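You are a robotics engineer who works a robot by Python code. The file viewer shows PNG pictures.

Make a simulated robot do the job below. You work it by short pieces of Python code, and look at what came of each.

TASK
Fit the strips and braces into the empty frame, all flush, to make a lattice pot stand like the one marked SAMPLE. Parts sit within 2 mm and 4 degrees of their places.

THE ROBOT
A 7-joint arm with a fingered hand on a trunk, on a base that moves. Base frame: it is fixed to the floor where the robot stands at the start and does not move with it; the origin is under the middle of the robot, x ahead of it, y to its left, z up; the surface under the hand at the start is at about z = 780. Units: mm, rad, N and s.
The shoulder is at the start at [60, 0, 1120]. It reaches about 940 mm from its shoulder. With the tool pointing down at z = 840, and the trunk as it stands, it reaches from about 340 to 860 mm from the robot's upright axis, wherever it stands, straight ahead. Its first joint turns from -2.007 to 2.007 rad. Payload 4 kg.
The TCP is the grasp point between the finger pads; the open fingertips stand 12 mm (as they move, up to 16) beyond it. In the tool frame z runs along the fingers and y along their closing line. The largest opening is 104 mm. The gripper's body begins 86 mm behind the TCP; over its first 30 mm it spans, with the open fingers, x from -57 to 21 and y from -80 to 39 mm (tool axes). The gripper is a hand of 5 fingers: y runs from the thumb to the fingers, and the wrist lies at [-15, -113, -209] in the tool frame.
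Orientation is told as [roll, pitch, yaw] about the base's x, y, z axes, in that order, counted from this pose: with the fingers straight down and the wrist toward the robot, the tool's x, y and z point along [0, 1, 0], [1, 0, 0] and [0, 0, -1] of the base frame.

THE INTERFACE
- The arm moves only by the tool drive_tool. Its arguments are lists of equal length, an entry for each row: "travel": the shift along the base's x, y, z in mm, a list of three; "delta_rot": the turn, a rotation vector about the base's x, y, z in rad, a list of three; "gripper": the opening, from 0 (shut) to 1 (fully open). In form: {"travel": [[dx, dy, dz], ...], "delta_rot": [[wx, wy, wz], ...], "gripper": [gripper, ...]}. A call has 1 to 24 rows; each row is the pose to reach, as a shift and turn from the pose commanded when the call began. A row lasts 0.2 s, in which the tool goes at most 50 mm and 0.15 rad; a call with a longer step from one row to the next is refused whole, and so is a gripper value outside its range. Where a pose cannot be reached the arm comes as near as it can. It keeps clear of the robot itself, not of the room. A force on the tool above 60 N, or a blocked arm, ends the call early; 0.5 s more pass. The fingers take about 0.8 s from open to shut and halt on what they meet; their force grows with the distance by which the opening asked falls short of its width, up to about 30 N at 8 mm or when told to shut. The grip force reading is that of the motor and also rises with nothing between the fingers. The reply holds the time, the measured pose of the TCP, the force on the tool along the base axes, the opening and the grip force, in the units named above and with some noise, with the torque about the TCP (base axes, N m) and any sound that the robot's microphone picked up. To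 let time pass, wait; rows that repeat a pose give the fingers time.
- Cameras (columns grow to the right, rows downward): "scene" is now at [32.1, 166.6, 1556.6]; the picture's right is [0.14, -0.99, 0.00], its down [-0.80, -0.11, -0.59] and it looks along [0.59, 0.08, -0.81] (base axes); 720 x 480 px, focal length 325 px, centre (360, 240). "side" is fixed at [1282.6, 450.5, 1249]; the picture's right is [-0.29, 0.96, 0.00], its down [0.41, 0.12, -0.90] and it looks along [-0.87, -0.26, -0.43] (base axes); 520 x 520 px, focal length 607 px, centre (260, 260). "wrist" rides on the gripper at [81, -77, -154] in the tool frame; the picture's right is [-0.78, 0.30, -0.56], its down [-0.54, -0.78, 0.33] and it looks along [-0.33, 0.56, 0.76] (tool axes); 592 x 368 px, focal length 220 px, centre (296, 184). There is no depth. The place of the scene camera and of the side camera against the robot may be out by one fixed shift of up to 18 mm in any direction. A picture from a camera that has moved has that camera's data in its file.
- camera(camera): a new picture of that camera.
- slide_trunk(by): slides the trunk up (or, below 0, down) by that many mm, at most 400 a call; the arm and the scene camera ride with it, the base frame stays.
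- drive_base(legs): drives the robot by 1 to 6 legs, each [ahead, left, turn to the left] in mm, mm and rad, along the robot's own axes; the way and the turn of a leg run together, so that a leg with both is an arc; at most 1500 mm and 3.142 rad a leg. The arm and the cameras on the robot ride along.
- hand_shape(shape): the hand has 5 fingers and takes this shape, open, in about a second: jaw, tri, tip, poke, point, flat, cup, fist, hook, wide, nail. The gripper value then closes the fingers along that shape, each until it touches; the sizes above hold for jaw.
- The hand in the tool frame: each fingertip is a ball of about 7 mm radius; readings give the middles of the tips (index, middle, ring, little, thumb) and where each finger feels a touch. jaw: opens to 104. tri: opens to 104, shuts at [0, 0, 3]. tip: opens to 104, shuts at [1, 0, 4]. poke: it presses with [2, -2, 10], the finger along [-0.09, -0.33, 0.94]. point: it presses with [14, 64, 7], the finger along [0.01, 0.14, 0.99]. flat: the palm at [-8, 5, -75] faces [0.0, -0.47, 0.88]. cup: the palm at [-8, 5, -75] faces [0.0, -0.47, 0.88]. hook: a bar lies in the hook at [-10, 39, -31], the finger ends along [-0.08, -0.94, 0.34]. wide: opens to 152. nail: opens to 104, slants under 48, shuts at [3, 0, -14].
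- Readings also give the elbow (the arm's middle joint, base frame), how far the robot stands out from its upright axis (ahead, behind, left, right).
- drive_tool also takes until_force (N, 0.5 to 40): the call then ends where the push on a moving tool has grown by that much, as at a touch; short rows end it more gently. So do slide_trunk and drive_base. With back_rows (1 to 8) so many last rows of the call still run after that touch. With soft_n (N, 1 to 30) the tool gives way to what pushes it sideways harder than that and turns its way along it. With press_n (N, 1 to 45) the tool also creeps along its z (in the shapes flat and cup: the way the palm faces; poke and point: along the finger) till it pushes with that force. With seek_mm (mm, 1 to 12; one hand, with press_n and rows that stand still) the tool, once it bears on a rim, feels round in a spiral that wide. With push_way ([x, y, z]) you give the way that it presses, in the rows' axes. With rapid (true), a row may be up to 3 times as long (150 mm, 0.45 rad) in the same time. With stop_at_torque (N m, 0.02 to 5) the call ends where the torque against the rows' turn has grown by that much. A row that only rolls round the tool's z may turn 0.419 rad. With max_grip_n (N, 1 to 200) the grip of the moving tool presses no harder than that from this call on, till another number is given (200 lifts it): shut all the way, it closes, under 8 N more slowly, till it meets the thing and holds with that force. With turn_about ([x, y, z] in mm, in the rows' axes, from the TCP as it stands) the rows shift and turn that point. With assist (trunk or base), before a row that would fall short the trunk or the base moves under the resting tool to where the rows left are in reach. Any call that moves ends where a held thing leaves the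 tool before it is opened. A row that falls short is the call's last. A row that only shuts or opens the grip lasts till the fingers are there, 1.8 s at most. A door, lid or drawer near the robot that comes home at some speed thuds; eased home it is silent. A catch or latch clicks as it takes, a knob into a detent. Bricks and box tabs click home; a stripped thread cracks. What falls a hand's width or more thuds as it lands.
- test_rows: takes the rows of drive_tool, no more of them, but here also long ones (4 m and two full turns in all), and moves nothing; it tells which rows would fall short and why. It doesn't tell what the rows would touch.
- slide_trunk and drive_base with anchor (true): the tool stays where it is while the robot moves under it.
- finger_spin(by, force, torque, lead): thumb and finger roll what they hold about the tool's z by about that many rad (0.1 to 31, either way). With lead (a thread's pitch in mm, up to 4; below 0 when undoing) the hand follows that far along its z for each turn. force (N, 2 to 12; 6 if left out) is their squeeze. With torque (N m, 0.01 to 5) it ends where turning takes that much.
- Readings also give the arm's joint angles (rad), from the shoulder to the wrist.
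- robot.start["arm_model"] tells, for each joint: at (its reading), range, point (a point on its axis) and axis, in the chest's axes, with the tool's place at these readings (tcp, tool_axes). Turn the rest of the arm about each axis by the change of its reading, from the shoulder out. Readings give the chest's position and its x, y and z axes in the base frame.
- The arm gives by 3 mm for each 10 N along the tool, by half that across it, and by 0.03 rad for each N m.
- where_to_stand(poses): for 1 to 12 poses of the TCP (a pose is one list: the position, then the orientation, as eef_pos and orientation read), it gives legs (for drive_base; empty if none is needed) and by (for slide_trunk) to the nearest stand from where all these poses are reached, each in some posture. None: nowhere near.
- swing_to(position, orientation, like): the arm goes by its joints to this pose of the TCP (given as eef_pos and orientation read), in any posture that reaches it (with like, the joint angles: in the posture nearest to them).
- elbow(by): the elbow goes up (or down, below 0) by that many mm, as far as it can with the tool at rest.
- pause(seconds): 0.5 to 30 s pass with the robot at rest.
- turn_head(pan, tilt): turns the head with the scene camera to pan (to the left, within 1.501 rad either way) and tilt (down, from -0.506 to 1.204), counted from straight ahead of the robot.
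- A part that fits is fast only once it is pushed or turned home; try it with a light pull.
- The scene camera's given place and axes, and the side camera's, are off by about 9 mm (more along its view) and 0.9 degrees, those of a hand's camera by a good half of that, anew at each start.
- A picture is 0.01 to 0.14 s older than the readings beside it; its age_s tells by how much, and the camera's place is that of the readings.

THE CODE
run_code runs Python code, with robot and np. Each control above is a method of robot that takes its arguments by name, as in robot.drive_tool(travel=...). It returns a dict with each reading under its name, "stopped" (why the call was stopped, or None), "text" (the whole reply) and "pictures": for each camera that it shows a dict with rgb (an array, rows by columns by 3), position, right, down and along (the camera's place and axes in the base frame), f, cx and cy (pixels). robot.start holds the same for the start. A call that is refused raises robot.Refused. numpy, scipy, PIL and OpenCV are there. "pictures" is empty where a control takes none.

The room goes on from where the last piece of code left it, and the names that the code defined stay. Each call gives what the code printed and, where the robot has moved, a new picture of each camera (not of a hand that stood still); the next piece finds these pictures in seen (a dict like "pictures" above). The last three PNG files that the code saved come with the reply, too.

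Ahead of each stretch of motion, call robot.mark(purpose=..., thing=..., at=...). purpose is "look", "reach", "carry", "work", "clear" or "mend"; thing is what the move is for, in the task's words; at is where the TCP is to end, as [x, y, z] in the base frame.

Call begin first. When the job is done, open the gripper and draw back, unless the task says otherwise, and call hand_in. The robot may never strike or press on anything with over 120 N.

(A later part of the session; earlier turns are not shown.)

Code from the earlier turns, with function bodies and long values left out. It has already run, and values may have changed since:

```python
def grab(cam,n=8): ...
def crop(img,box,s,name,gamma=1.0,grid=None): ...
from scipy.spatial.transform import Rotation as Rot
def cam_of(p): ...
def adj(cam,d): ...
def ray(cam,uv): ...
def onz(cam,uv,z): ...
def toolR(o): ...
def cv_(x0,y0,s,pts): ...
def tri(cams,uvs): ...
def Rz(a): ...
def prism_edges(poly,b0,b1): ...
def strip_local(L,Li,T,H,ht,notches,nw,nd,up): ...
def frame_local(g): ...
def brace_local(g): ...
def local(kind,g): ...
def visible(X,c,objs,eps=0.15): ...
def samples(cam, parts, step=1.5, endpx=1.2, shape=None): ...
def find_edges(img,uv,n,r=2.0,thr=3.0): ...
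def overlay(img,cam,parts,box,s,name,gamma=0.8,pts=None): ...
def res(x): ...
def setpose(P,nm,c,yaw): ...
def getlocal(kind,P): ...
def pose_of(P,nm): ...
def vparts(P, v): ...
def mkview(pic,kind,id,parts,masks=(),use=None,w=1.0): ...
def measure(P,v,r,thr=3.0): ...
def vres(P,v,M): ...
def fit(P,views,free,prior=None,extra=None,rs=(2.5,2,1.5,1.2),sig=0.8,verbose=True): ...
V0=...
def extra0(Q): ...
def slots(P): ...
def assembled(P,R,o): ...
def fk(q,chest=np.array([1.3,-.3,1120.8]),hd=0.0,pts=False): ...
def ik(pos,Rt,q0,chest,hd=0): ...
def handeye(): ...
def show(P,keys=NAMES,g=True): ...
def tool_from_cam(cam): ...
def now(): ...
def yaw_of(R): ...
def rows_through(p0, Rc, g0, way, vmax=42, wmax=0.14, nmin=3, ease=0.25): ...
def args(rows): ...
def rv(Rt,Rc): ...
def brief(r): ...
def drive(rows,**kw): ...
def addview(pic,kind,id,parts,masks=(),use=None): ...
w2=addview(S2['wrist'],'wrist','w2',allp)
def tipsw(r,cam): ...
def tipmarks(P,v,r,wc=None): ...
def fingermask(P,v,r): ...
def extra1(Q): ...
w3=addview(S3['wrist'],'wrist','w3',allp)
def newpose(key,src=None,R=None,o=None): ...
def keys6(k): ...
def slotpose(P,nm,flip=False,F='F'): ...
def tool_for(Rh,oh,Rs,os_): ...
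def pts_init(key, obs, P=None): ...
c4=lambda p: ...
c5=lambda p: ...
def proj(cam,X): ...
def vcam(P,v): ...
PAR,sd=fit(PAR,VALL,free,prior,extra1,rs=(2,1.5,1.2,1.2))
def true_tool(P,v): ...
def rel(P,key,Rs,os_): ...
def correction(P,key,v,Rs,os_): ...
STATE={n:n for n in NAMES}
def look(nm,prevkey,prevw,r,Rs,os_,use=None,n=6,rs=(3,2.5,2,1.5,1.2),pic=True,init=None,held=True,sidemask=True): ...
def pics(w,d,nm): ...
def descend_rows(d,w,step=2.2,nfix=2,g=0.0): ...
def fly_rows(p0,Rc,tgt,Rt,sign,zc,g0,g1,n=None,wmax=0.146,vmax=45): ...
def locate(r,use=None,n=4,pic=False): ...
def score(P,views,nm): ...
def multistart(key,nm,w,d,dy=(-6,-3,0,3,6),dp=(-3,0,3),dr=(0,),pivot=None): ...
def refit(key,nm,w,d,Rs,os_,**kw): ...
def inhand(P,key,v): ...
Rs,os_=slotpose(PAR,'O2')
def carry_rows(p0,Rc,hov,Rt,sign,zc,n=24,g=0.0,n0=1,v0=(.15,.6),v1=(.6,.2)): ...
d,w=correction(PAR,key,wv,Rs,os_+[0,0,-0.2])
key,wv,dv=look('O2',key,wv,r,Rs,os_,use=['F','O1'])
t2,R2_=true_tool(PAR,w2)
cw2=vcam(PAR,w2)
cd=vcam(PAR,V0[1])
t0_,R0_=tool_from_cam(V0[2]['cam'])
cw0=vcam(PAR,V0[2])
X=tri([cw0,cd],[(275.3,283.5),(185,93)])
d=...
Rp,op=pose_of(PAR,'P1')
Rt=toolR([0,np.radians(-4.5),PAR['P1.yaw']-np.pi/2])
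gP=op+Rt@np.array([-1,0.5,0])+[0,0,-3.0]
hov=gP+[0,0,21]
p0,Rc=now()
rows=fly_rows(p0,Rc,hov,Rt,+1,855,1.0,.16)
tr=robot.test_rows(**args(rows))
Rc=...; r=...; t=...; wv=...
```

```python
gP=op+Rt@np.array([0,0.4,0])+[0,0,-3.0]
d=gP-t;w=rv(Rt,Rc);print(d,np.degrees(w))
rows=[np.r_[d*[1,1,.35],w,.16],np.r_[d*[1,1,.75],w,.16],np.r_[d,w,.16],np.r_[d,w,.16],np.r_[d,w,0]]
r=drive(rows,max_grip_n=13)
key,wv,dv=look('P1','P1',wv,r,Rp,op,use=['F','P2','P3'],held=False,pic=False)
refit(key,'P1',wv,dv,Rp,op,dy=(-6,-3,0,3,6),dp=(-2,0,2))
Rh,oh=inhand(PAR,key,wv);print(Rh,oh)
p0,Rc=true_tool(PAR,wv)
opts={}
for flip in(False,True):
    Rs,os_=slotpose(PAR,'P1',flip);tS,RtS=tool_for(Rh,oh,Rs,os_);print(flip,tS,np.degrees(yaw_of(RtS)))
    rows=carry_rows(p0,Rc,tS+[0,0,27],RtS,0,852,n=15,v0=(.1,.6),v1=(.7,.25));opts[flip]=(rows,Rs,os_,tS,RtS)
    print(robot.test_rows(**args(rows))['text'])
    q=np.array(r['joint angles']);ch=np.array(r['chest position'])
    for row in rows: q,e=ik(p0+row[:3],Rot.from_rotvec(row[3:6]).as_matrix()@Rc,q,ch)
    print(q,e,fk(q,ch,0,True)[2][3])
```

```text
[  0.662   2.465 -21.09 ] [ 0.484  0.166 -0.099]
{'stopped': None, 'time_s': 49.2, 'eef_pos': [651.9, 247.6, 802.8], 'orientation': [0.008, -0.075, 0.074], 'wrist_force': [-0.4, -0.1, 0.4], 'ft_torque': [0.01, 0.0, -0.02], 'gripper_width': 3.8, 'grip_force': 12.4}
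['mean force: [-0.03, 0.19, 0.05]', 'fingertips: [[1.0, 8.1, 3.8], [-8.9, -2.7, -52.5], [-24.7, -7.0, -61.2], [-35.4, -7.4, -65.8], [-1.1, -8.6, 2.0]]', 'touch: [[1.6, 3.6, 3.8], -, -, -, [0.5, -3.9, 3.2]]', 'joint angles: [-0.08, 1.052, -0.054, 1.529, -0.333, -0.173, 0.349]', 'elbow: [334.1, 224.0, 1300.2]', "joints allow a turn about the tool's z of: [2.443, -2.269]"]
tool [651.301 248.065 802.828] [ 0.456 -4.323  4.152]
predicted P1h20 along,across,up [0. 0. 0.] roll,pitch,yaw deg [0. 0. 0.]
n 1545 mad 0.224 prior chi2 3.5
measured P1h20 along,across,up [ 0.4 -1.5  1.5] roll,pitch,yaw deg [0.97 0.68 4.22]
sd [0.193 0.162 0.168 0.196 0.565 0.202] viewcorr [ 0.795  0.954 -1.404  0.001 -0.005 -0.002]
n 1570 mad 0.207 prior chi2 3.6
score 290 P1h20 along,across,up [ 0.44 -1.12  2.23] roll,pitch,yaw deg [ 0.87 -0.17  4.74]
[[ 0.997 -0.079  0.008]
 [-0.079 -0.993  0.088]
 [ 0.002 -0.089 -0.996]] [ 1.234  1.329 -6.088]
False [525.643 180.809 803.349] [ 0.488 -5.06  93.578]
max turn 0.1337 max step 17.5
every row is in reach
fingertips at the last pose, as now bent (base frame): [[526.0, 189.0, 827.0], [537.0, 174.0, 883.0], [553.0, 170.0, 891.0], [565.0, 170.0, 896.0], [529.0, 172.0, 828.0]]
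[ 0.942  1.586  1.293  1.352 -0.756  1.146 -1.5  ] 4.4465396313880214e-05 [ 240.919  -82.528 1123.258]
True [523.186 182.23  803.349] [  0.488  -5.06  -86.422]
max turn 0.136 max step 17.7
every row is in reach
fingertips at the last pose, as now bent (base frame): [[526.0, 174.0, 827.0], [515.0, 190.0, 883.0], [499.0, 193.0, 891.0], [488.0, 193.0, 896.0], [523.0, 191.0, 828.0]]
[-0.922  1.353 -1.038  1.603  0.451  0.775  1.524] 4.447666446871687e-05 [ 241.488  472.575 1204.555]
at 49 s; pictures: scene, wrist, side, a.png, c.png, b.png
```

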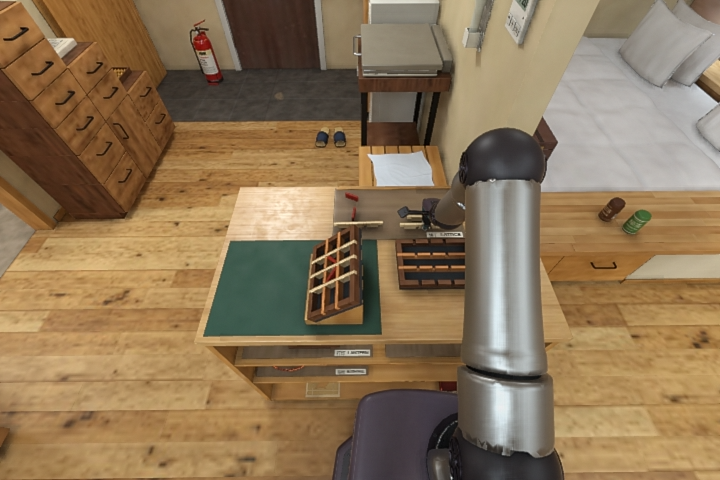

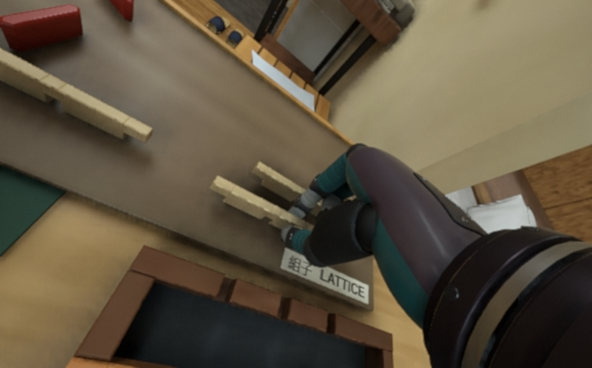

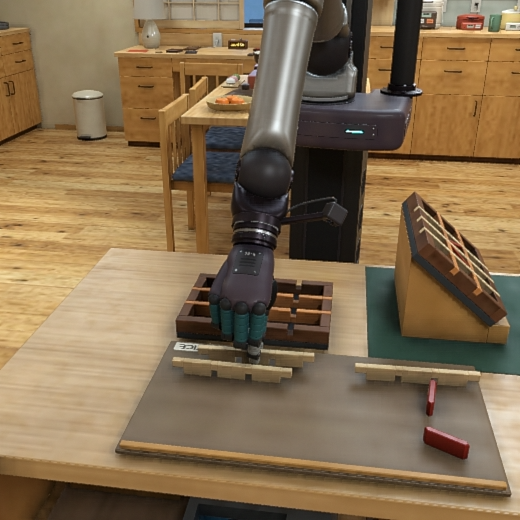

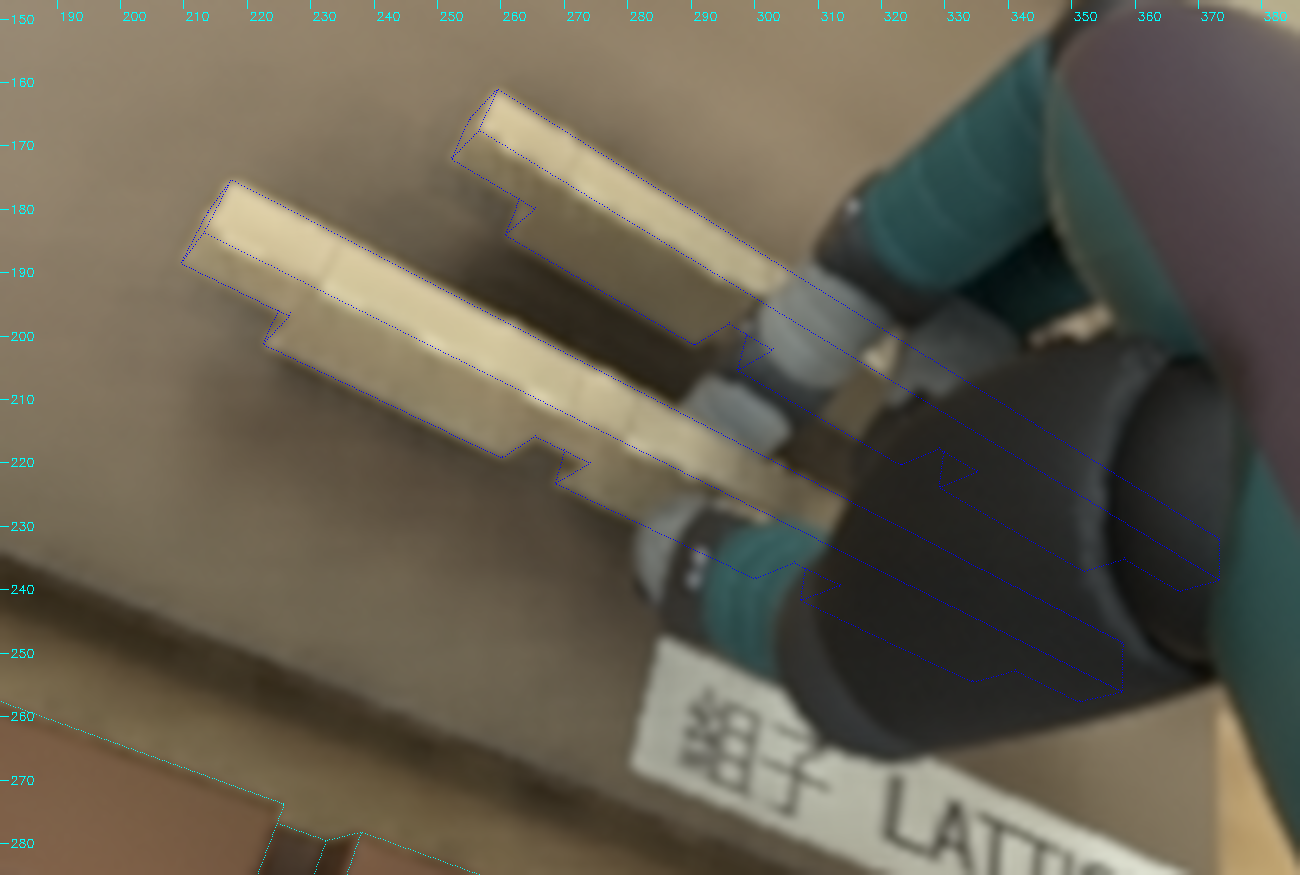

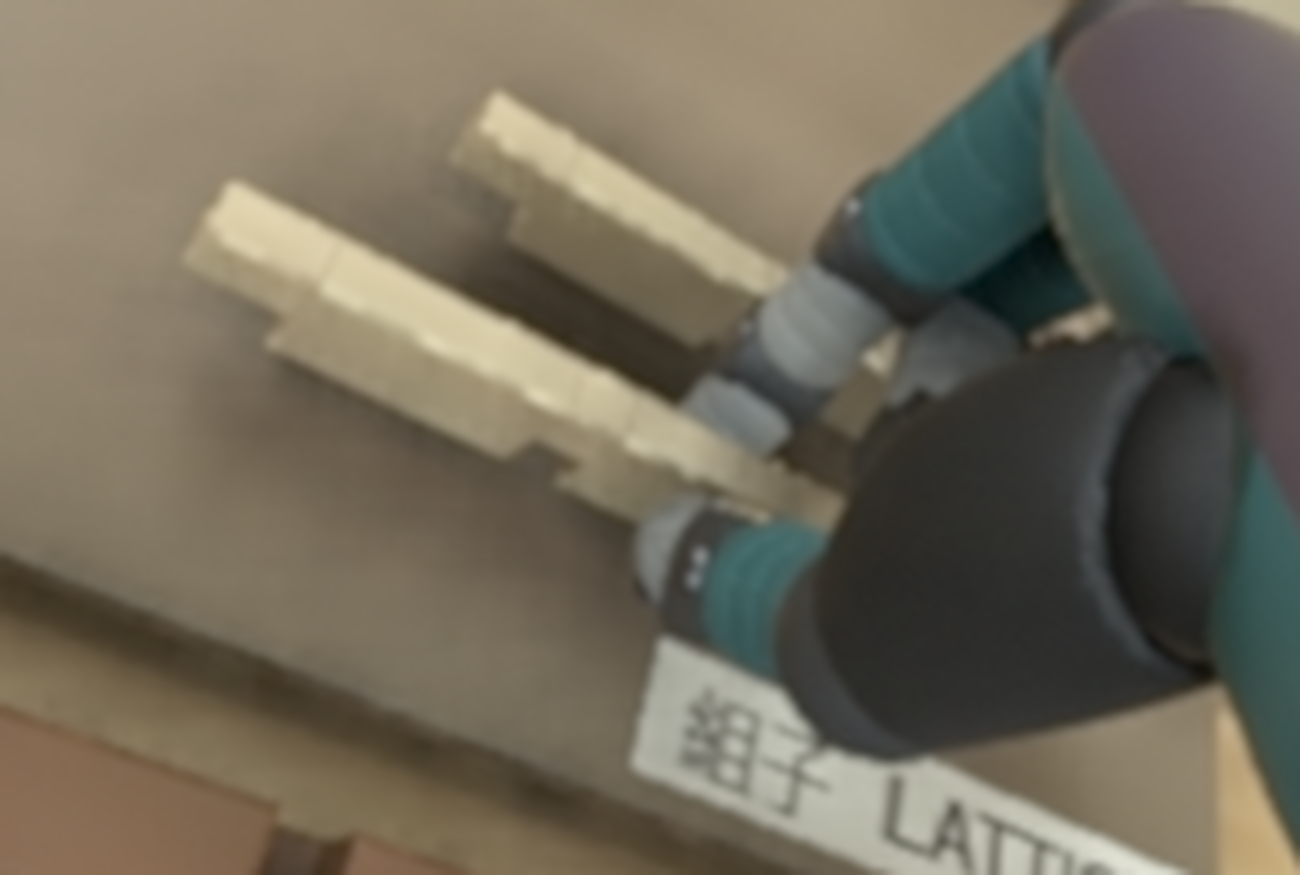

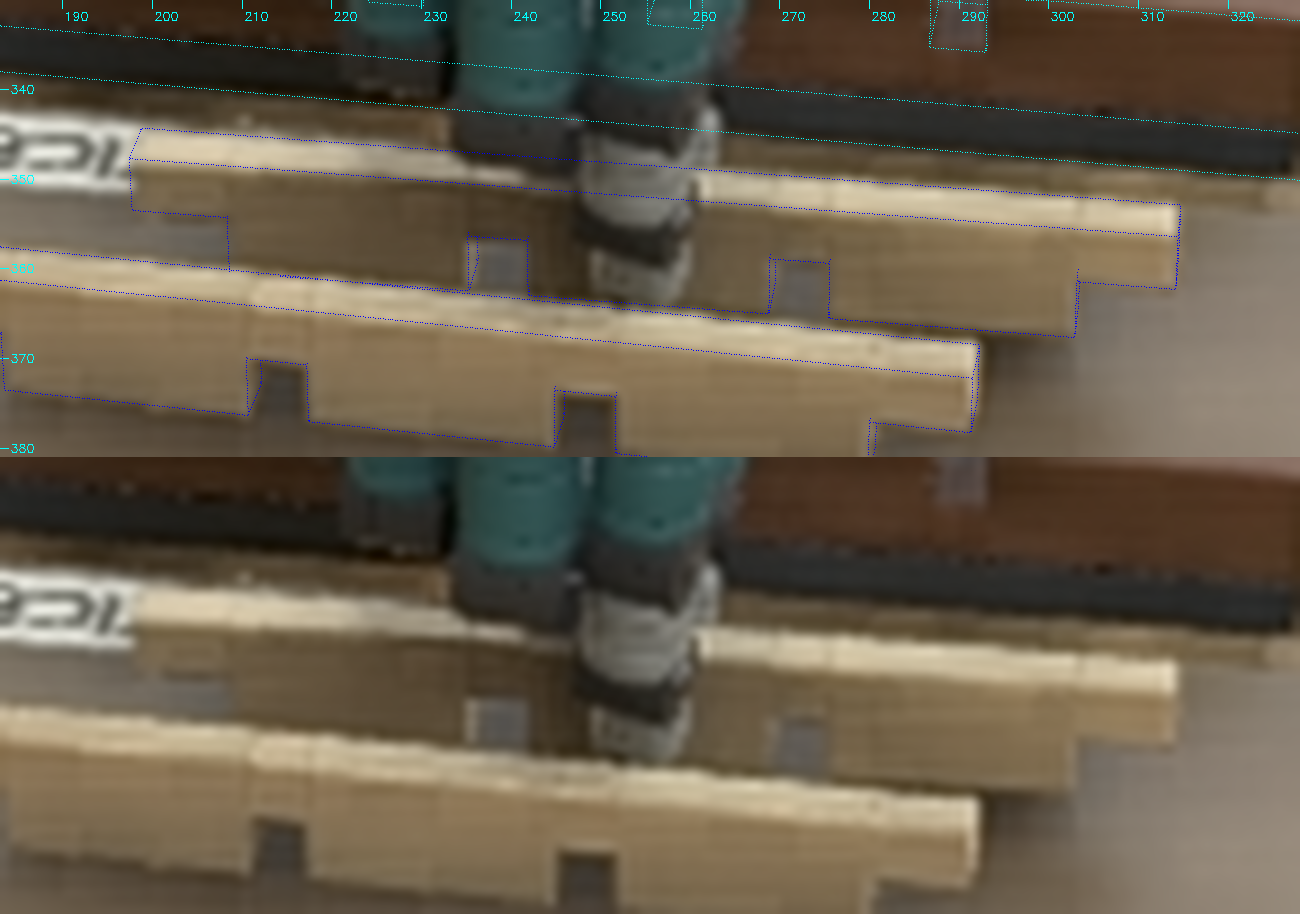

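```python
rows,Rs,os_,tS,RtS=opts[False]
robot.mark(purpose="carry",thing="first pale strip",at=tS.round(1).tolist())
r=drive(rows)
key,wv,dv=look('P1',key,wv,r,Rs,os_,use=['F','O1','O2'],pic=False)
refit(key,'P1',wv,dv,Rs,os_,dy=(-4,-2,0,2,4),dp=(-3,0,3))
print(inhand(PAR,key,wv))
```

```text
{'stopped': None, 'time_s': 53.5, 'eef_pos': [527.3, 181.4, 830.6], 'orientation': [0.005, -0.094, 1.624], 'wrist_force': [-0.2, 0.1, 0.2], 'ft_torque': [0.01, -0.01, -0.01], 'gripper_width': 3.8, 'grip_force': 12.7}
['fingertips: [[1.0, 8.1, 3.8], [-8.6, -2.4, -57.8], [-25.6, -3.5, -65.3], [-36.7, -6.5, -71.3], [0.4, -8.8, 3.8]]', 'touch: [[1.2, 3.5, 4.4], -, -, -, [1.0, -4.3, 3.3]]', 'joint angles: [0.949, 1.635, 1.356, 1.347, -0.831, 1.173, -1.461]', 'elbow: [235.7, -83.9, 1109.8]', "joints allow a turn about the tool's z of: [5.236, -1.92]"]
tool [527.447 182.33  831.346] [ 0.169 -5.352 93.123]
predicted P1h21 along,across,up [-1.   -0.54 27.13] roll,pitch,yaw deg [-0.36  0.15 -0.46]
n 1900 mad 0.243 prior chi2 1.6
measured P1h21 along,across,up [ 0.01  0.16 26.33] roll,pitch,yaw deg [-0.87 -0.83 -1.11]
sd [0.191 0.424 0.672 0.416 0.651 0.695] viewcorr [-1.199  0.676 -0.065  0.002 -0.001  0.001]
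n 1897 mad 0.243 prior chi2 1.6
score 159 P1h21 along,across,up [ 0.01  0.15 26.33] roll,pitch,yaw deg [-0.87 -0.82 -1.11]
(array([[ 0.998, -0.067, -0.011],
       [-0.065, -0.995,  0.081],
       [-0.016, -0.08 , -0.997]]), array([ 2.129,  0.271, -5.464]))
at 53 s; pictures: scene, wrist, side, a.png, c.png, b.png
```

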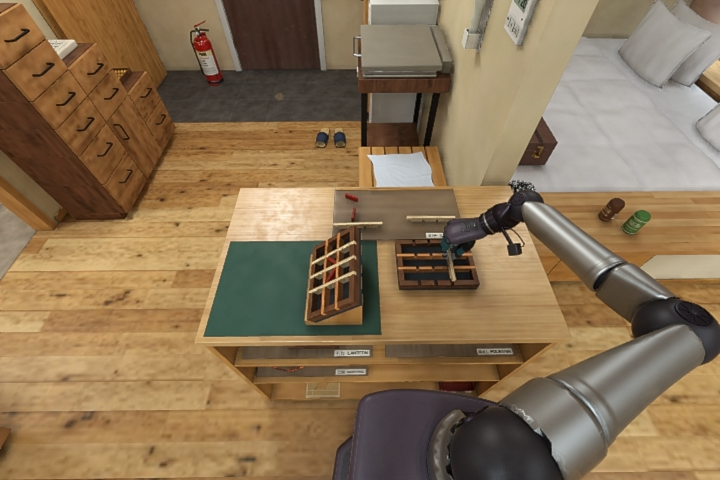

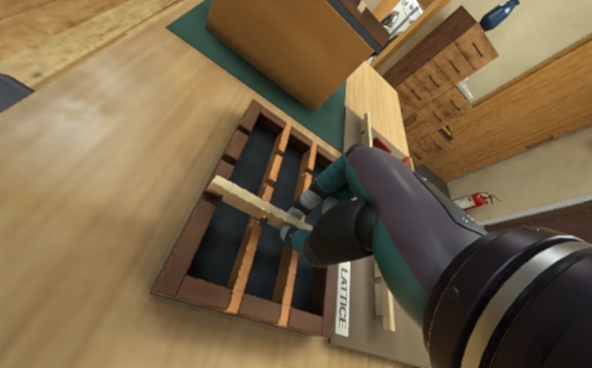

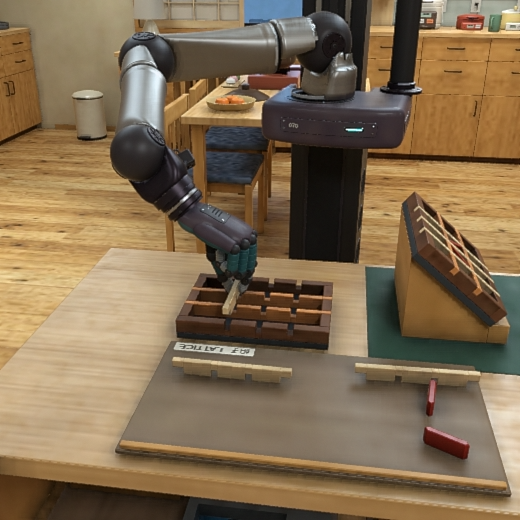

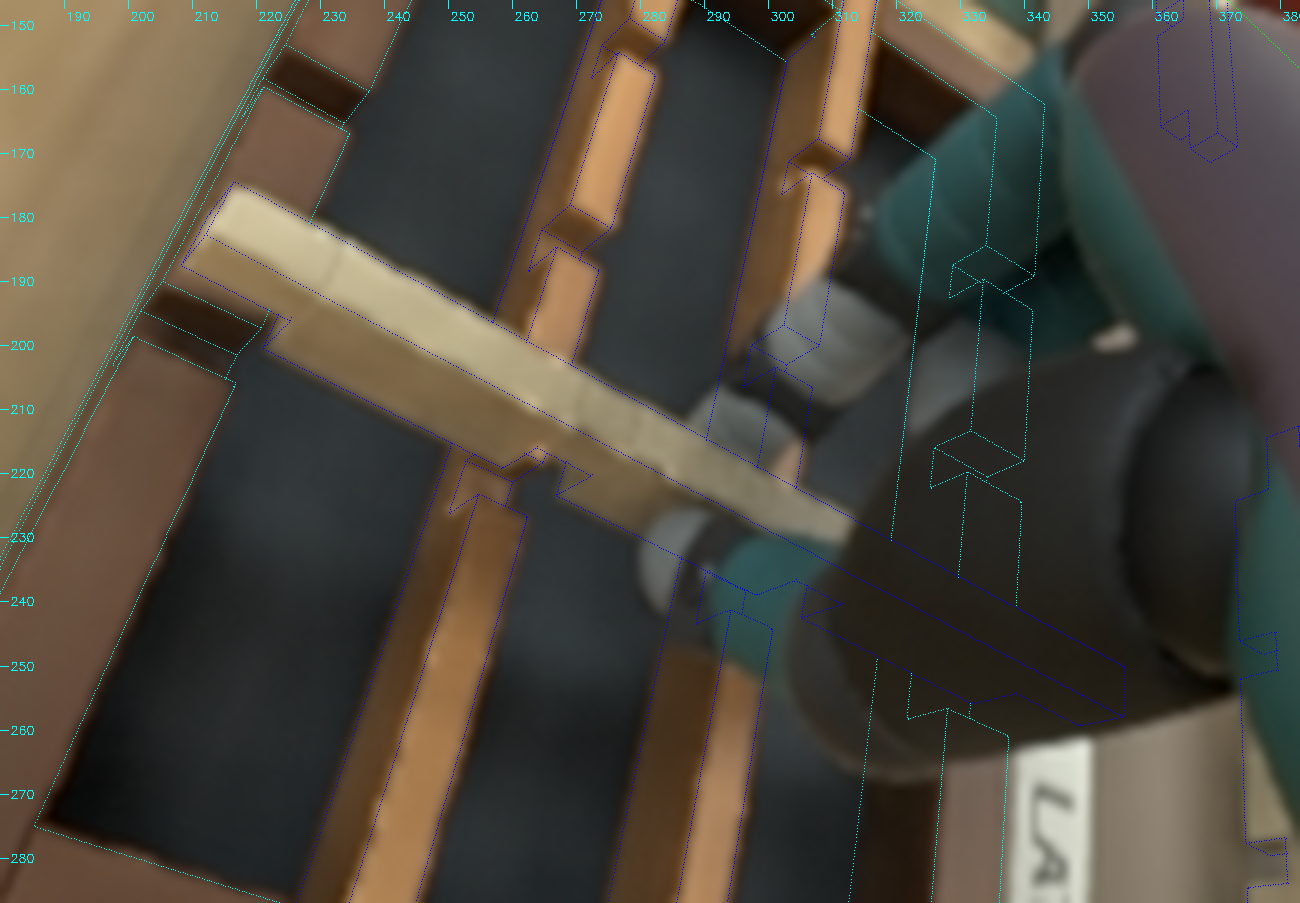

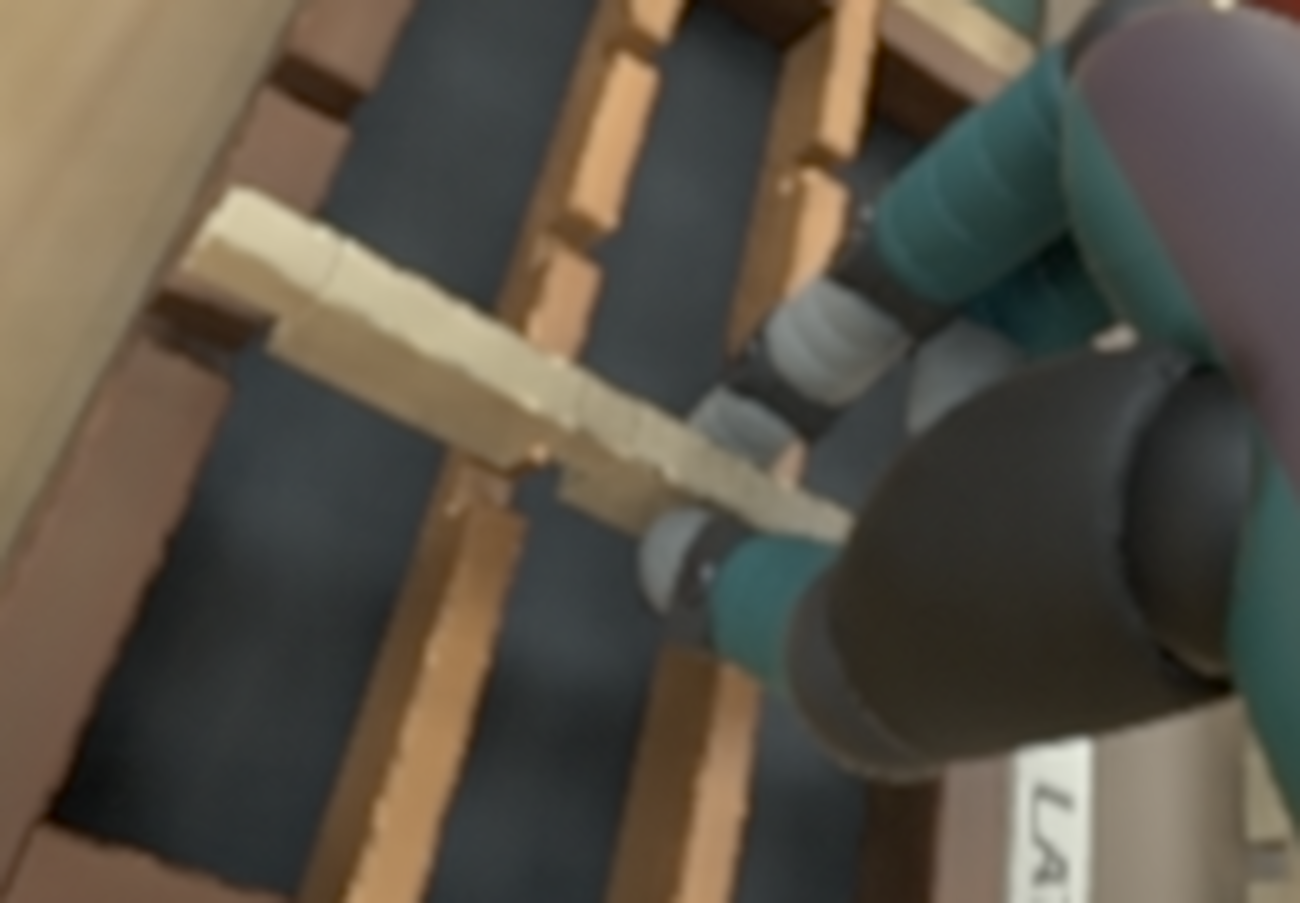

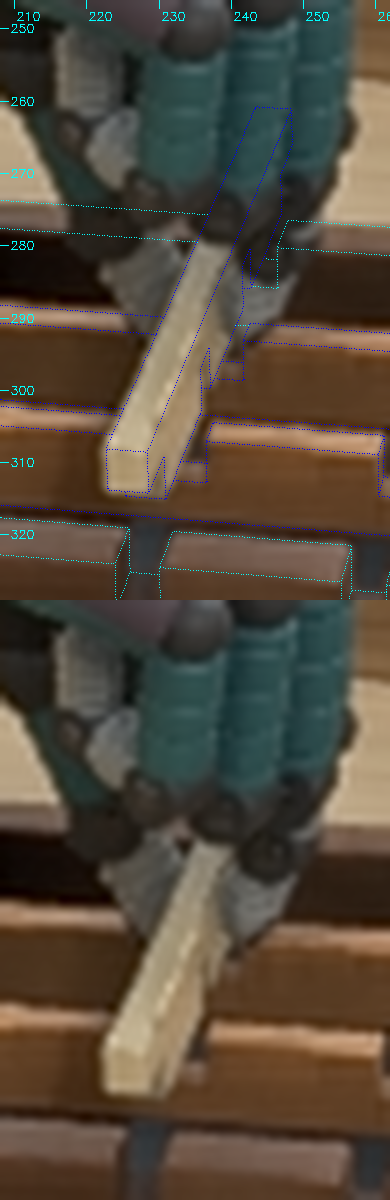

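```python
def endon_mask(d,w,r):
    m=tipmarks(PAR,d,r,w['cam']);u,rad=m[0];ut=m[4][0];y=min(u[1],ut[1])-6.5
    circ=lambda u,rad:[u+rad*np.array([np.cos(a),np.sin(a)]) for a in np.linspace(0,6.28,12)]
    return [[(0,0),(520,0),(520,y),(0,y)],np.array(circ(u+[1.5,0],rad+1.0)).tolist()]
def add_scene(w,r,nm):
    i=w['id'][1:];s=mkview(grab('scene',8),'scene','s'+i,w['parts'])
    for j in range(6): PAR[f's{i}.{j}']=0.0
    m=tipmarks(PAR,s,r,w['cam']);u=(m[0][0]+m[4][0])/2
    s['masks']=[[(u[0]-9,u[1]+4),(u[0]+9,u[1]+4),(u[0]+14,u[1]-6),(u[0]+60,u[1]-20),(u[0]+60,u[1]-60),(u[0]-9,u[1]-60)]]
    s['use']=[k for k in w['use'] if k!=nm]+['B1','B2']
    pr={f's{i}.{j}':(0,1.5 if j<3 else .003) for j in range(6)}
    P,_=fit(PAR,[s],list(pr),pr,rs=(2,1.5,1.2),verbose=False);PAR.update(P);s['use']=[nm];s['w']=0.8
    return s
def refit2(key,nm,w,d,r,Rs,os_,scene=True,ms=False):
    d['masks']=endon_mask(d,w,r);vs=[w,d]
    if ms: multistart(key,nm,w,d,dy=(-3,0,3),dp=(-3,0,3))
    pr={f"{w['id']}.{j}":(0,1.2 if j<3 else .005) for j in range(6)}
    P,sd=fit(PAR,vs,list(pr)+keys6(key),pr,rs=(2,1.5,1.2));PAR.update(P);rel(PAR,key,Rs,os_)
    print('sd',np.array([sd[k] for k in keys6(key)])*[1,1,1,57,57,57])
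    pics(w,d,nm)
    if scene:
        s=add_scene(w,r,nm);P,sd=fit(PAR,vs+[s],list(pr)+keys6(key),pr,rs=(1.3,1.2),verbose=False);print('with scene',end=' ');rel(P,key,Rs,os_)
        PAR.update(P)
        b=overlay(s['img'],vcam(PAR,s),vparts(PAR,s),(390,228,490,298),12,'c.png')
refit2(key,'P1',wv,dv,r,Rs,os_,ms=True)
```

```text
n 1919 mad 0.243 prior chi2 1.6
P1h21 along,across,up [ 0.02  0.19 26.39] roll,pitch,yaw deg [-0.93 -0.92 -1.05]
sd [0.191 0.263 0.44  0.309 0.565 0.504]
with scene P1h21 along,across,up [ 0.01  0.12 26.27] roll,pitch,yaw deg [-0.86 -0.76 -1.15]
at 53 s; pictures: a.png, b.png, c.png
```

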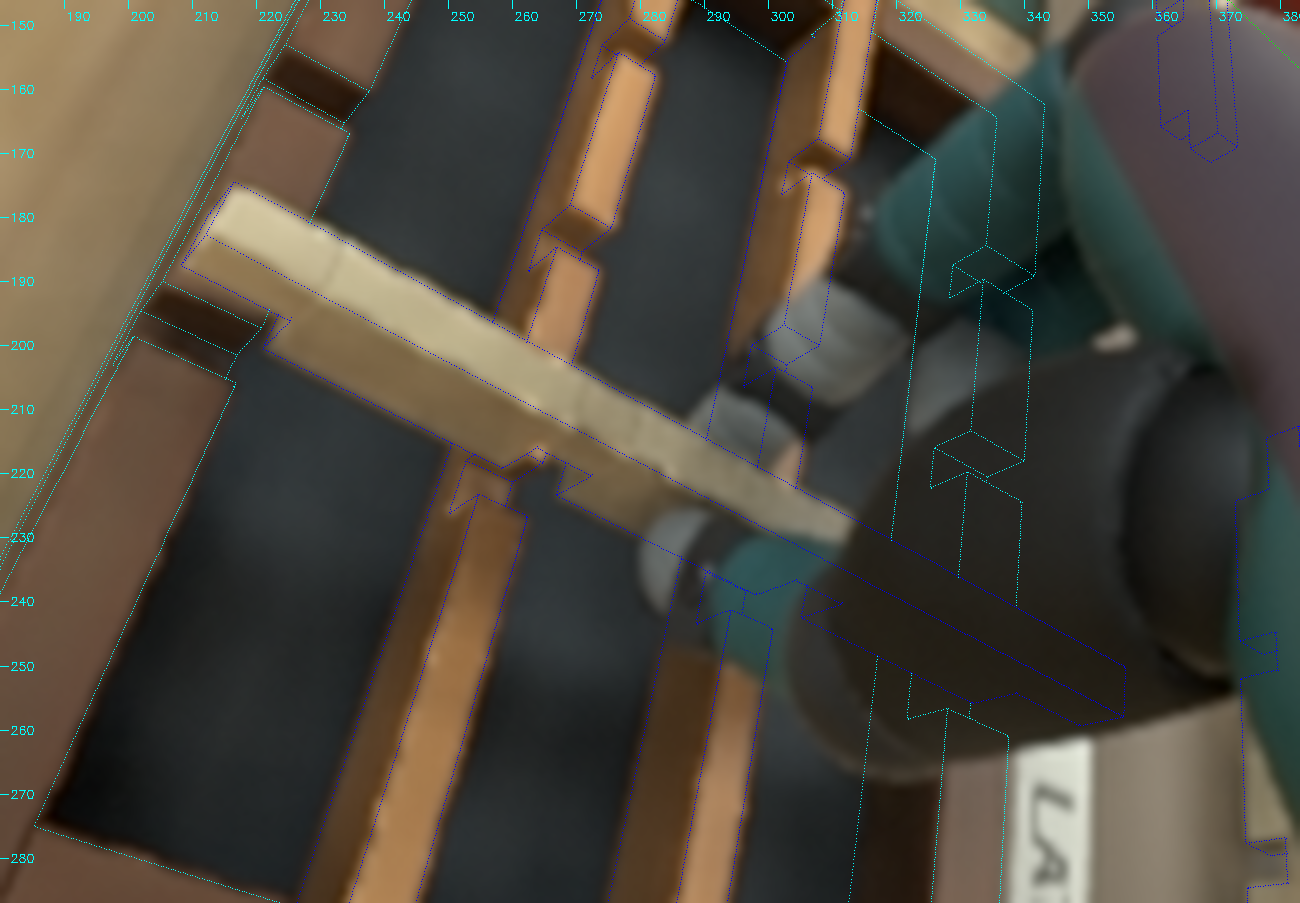

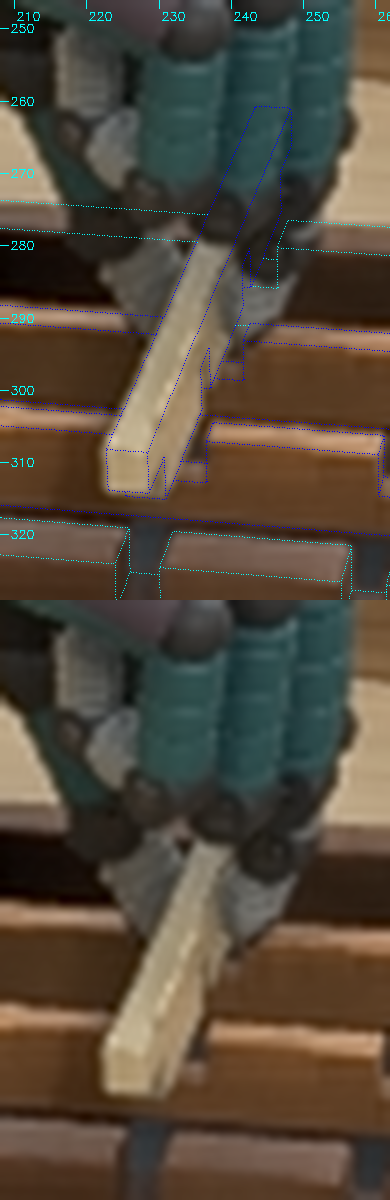

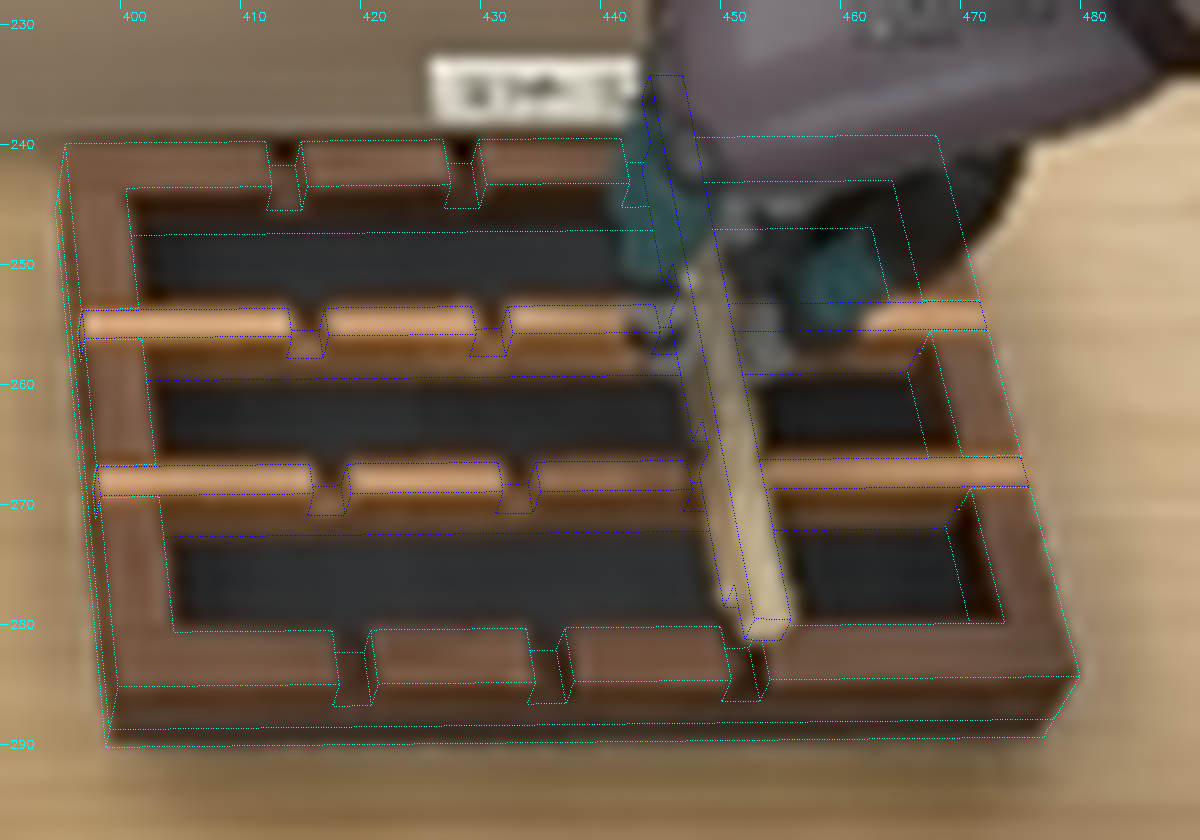

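```python
d,w=correction(PAR,key,wv,Rs,os_+[0,0,12.3]);print(d,np.degrees(w))
rows=[np.r_[d[0]*s,d[1]*s,-z,w*s,0] for z,s in [(2,.8),(4.2,1),(6,1),(7.8,1),(10,1),(12.3,1),(-d[2],1)]]
r=drive(rows,until_force=3)
key,wv,dv=look('P1',key,wv,r,Rs,os_,use=['F','O1','O2'],pic=False)
refit2(key,'P1',wv,dv,r,Rs,os_,ms=True)
```

```text
[  0.067   0.088 -13.939] [-0.746 -0.875  1.148]
{'stopped': None, 'time_s': 55.3, 'eef_pos': [526.9, 181.3, 816.5], 'orientation': [-0.007, -0.074, 1.647], 'wrist_force': [0.0, -0.5, 0.2], 'ft_torque': [0.07, -0.01, 0.03], 'gripper_width': 3.8, 'grip_force': 12.5}
['fingertips: [[1.0, 8.1, 3.8], [-8.6, -2.4, -57.8], [-25.6, -3.5, -65.3], [-36.7, -6.5, -71.3], [0.4, -8.8, 3.8]]', 'touch: [[1.4, 3.4, 4.9], -, -, -, [0.7, -5.3, 3.4]]', 'joint angles: [0.941, 1.648, 1.335, 1.34, -0.85, 1.159, -1.487]', 'elbow: [236.5, -85.3, 1106.4]', "joints allow a turn about the tool's z of: [5.236, -1.92]"]
tool [527.035 183.189 816.013] [-0.501 -4.216 94.21 ]
predicted P1h22 along,across,up [-0.15 -0.13 12.69] roll,pitch,yaw deg [ 0.33 -0.19 -0.06]
n 1960 mad 0.256 prior chi2 4.2
measured P1h22 along,across,up [ 0.09  1.01 14.27] roll,pitch,yaw deg [-0.7  -1.07  0.23]
sd [0.195 0.526 0.849 0.47  0.695 0.84 ] viewcorr [ 0.088  1.335 -1.782  0.004 -0.001  0.001]
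n 1979 mad 0.251 prior chi2 4.3
P1h22 along,across,up [-0.03  0.49 13.4 ] roll,pitch,yaw deg [-0.22 -0.3  -0.2 ]
sd [0.183 0.273 0.473 0.313 0.587 0.525]
with scene P1h22 along,across,up [-0.04  0.42 13.27] roll,pitch,yaw deg [-0.11 -0.15 -0.29]
at 55 s; pictures: scene, wrist, side, a.png, b.png, c.png
```

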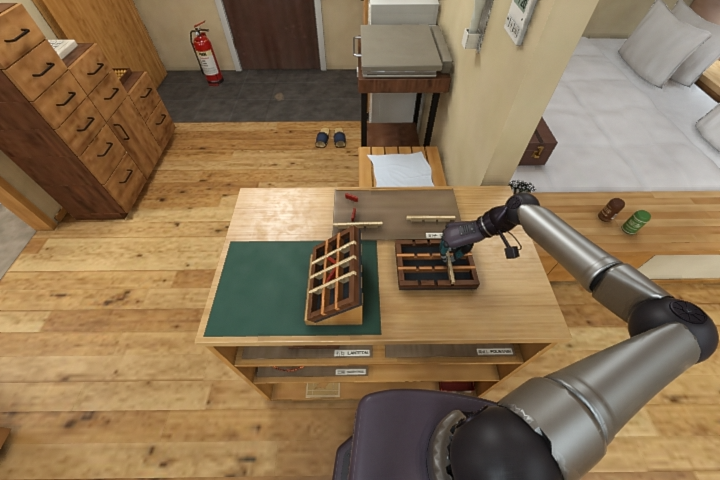

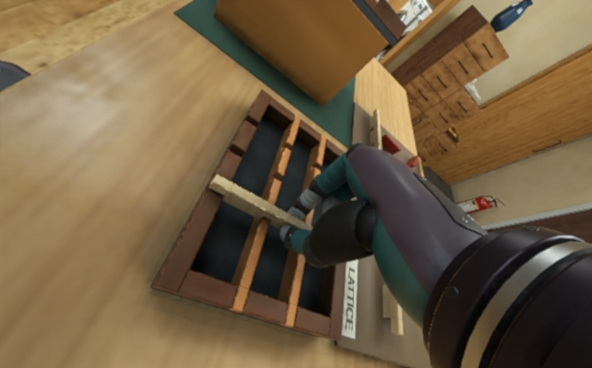

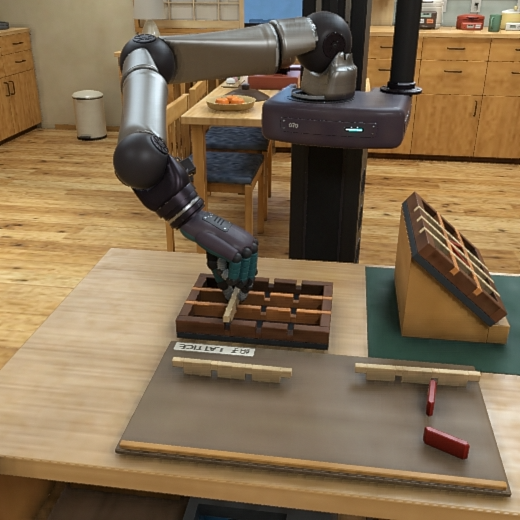

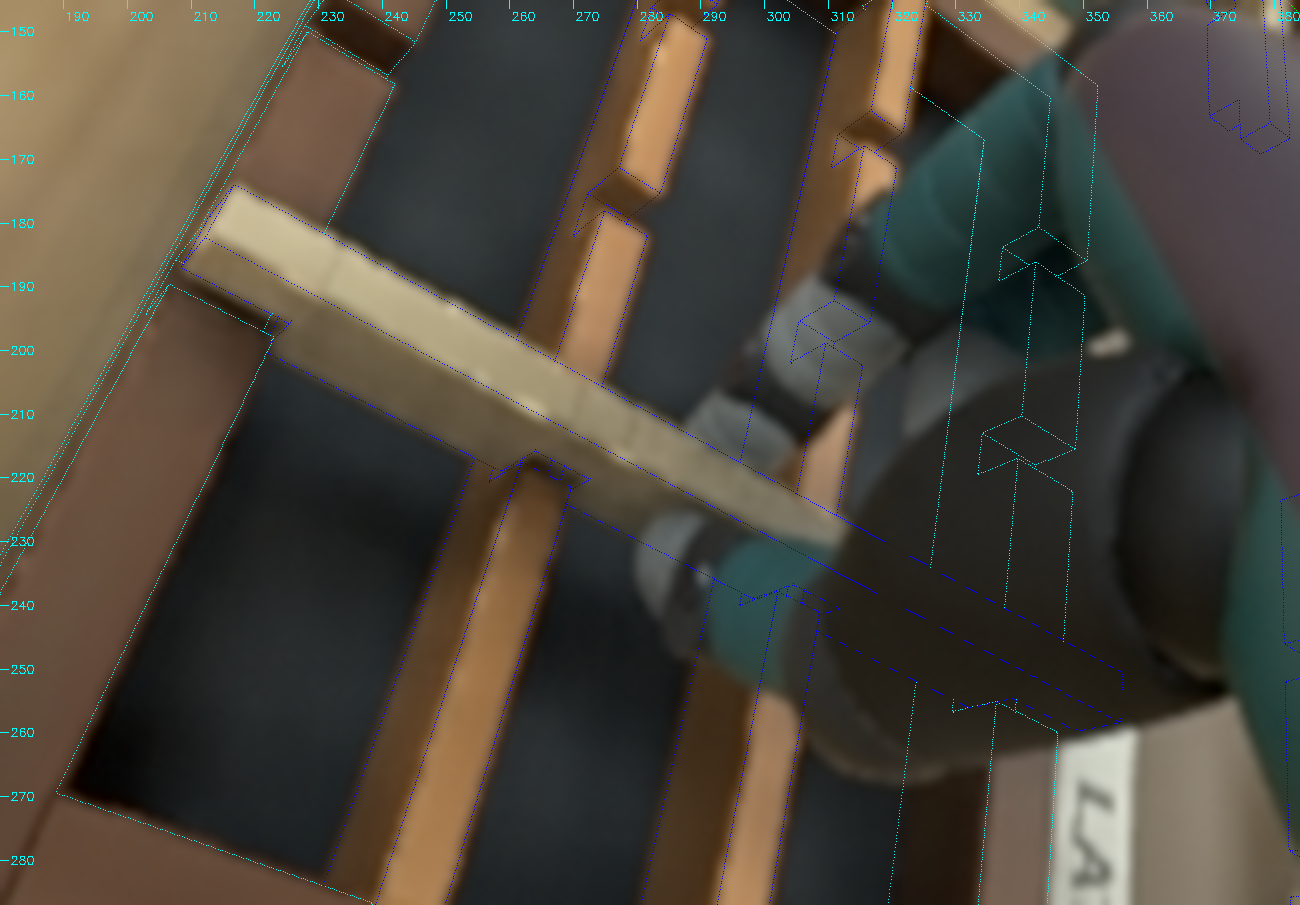

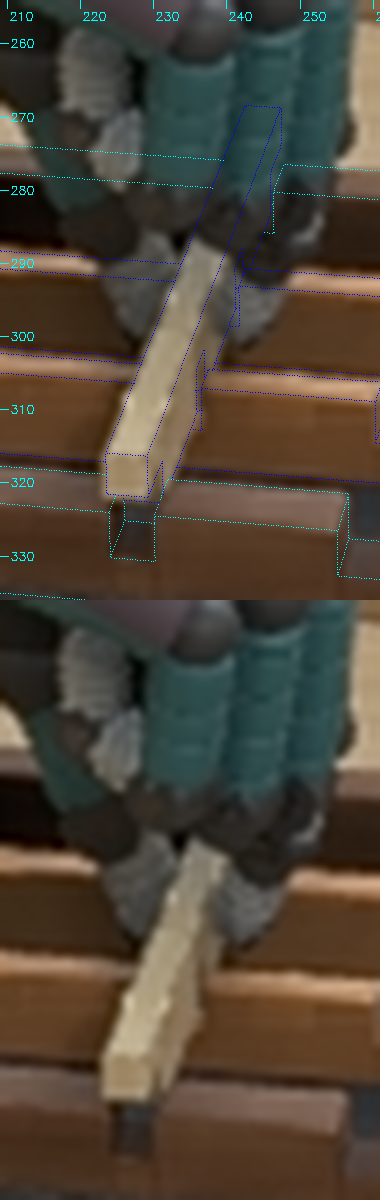

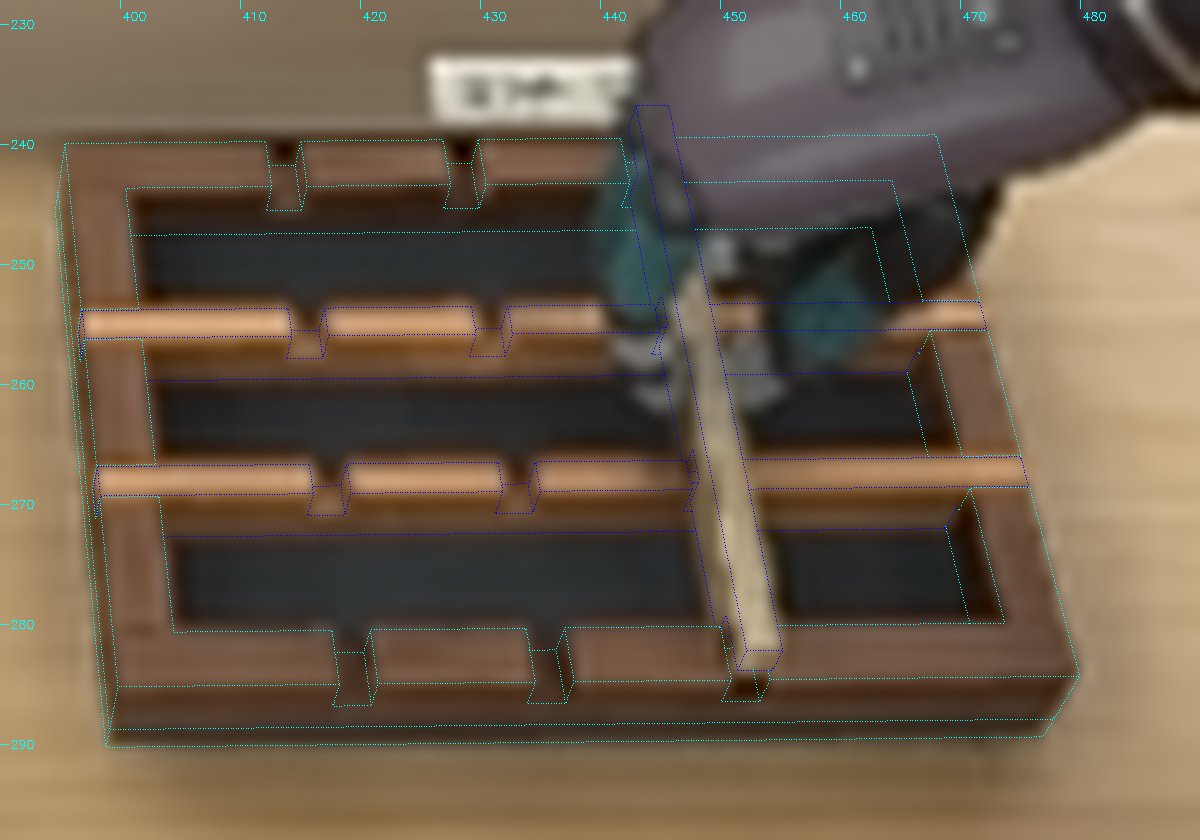

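```python
d,w=correction(PAR,key,wv,Rs,os_+Rs@np.array([0,0.3,0])+[0,0,0.0]);print(d,np.degrees(w))
rows=[np.r_[d[0],d[1],-z,w*.7,0] for z in [1.3,2.7,4.1,5.7,7.6,9.6,11.6,-d[2]]]
r=drive(rows,until_force=3)
key,wv,dv=look('P1',key,wv,r,Rs,os_,use=['F','O1','O2'],pic=False)
refit2(key,'P1',wv,dv,r,Rs,os_,ms=True)
```

```text
[ -0.041   0.111 -13.263] [-0.088 -0.163  0.294]
{'stopped': None, 'time_s': 57.4, 'eef_pos': [527.2, 181.1, 804.7], 'orientation': [-0.006, -0.075, 1.654], 'wrist_force': [0.3, -0.3, 1.4], 'ft_torque': [0.01, 0.0, 0.03], 'gripper_width': 3.8, 'grip_force': 13.0}
['fingertips: [[1.0, 8.1, 3.8], [-8.6, -2.4, -57.8], [-25.6, -3.5, -65.3], [-36.7, -6.5, -71.3], [0.4, -8.8, 3.8]]', 'touch: [[0.9, 3.2, 3.7], -, -, -, [0.9, -5.3, 3.5]]', 'joint angles: [0.93, 1.667, 1.321, 1.323, -0.853, 1.154, -1.51]', 'elbow: [241.5, -77.7, 1098.2]', "joints allow a turn about the tool's z of: [5.236, -1.92]"]
tool [527.409 182.592 804.634] [-0.451 -4.341 94.735]
predicted P1h23 along,across,up [0.2  0.14 0.68] roll,pitch,yaw deg [ 0.   -0.13  0.14]
n 2015 mad 0.27 prior chi2 0.8
measured P1h23 along,across,up [ 0.1  -0.36 -0.1 ] roll,pitch,yaw deg [ 0.57 -0.06  0.05]
sd [0.202 0.538 0.924 0.533 0.747 0.869] viewcorr [-0.914  0.109 -0.258  0.    -0.001 -0.001]
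n 2031 mad 0.27 prior chi2 0.8
P1h23 along,across,up [ 0.1  -0.34 -0.06] roll,pitch,yaw deg [ 0.53 -0.09  0.08]
sd [0.201 0.326 0.584 0.375 0.68  0.603]
with scene P1h23 along,across,up [ 0.09 -0.38 -0.13] roll,pitch,yaw deg [ 0.56 -0.02  0.03]
at 57 s; pictures: scene, wrist, side, a.png, b.png, c.png
```

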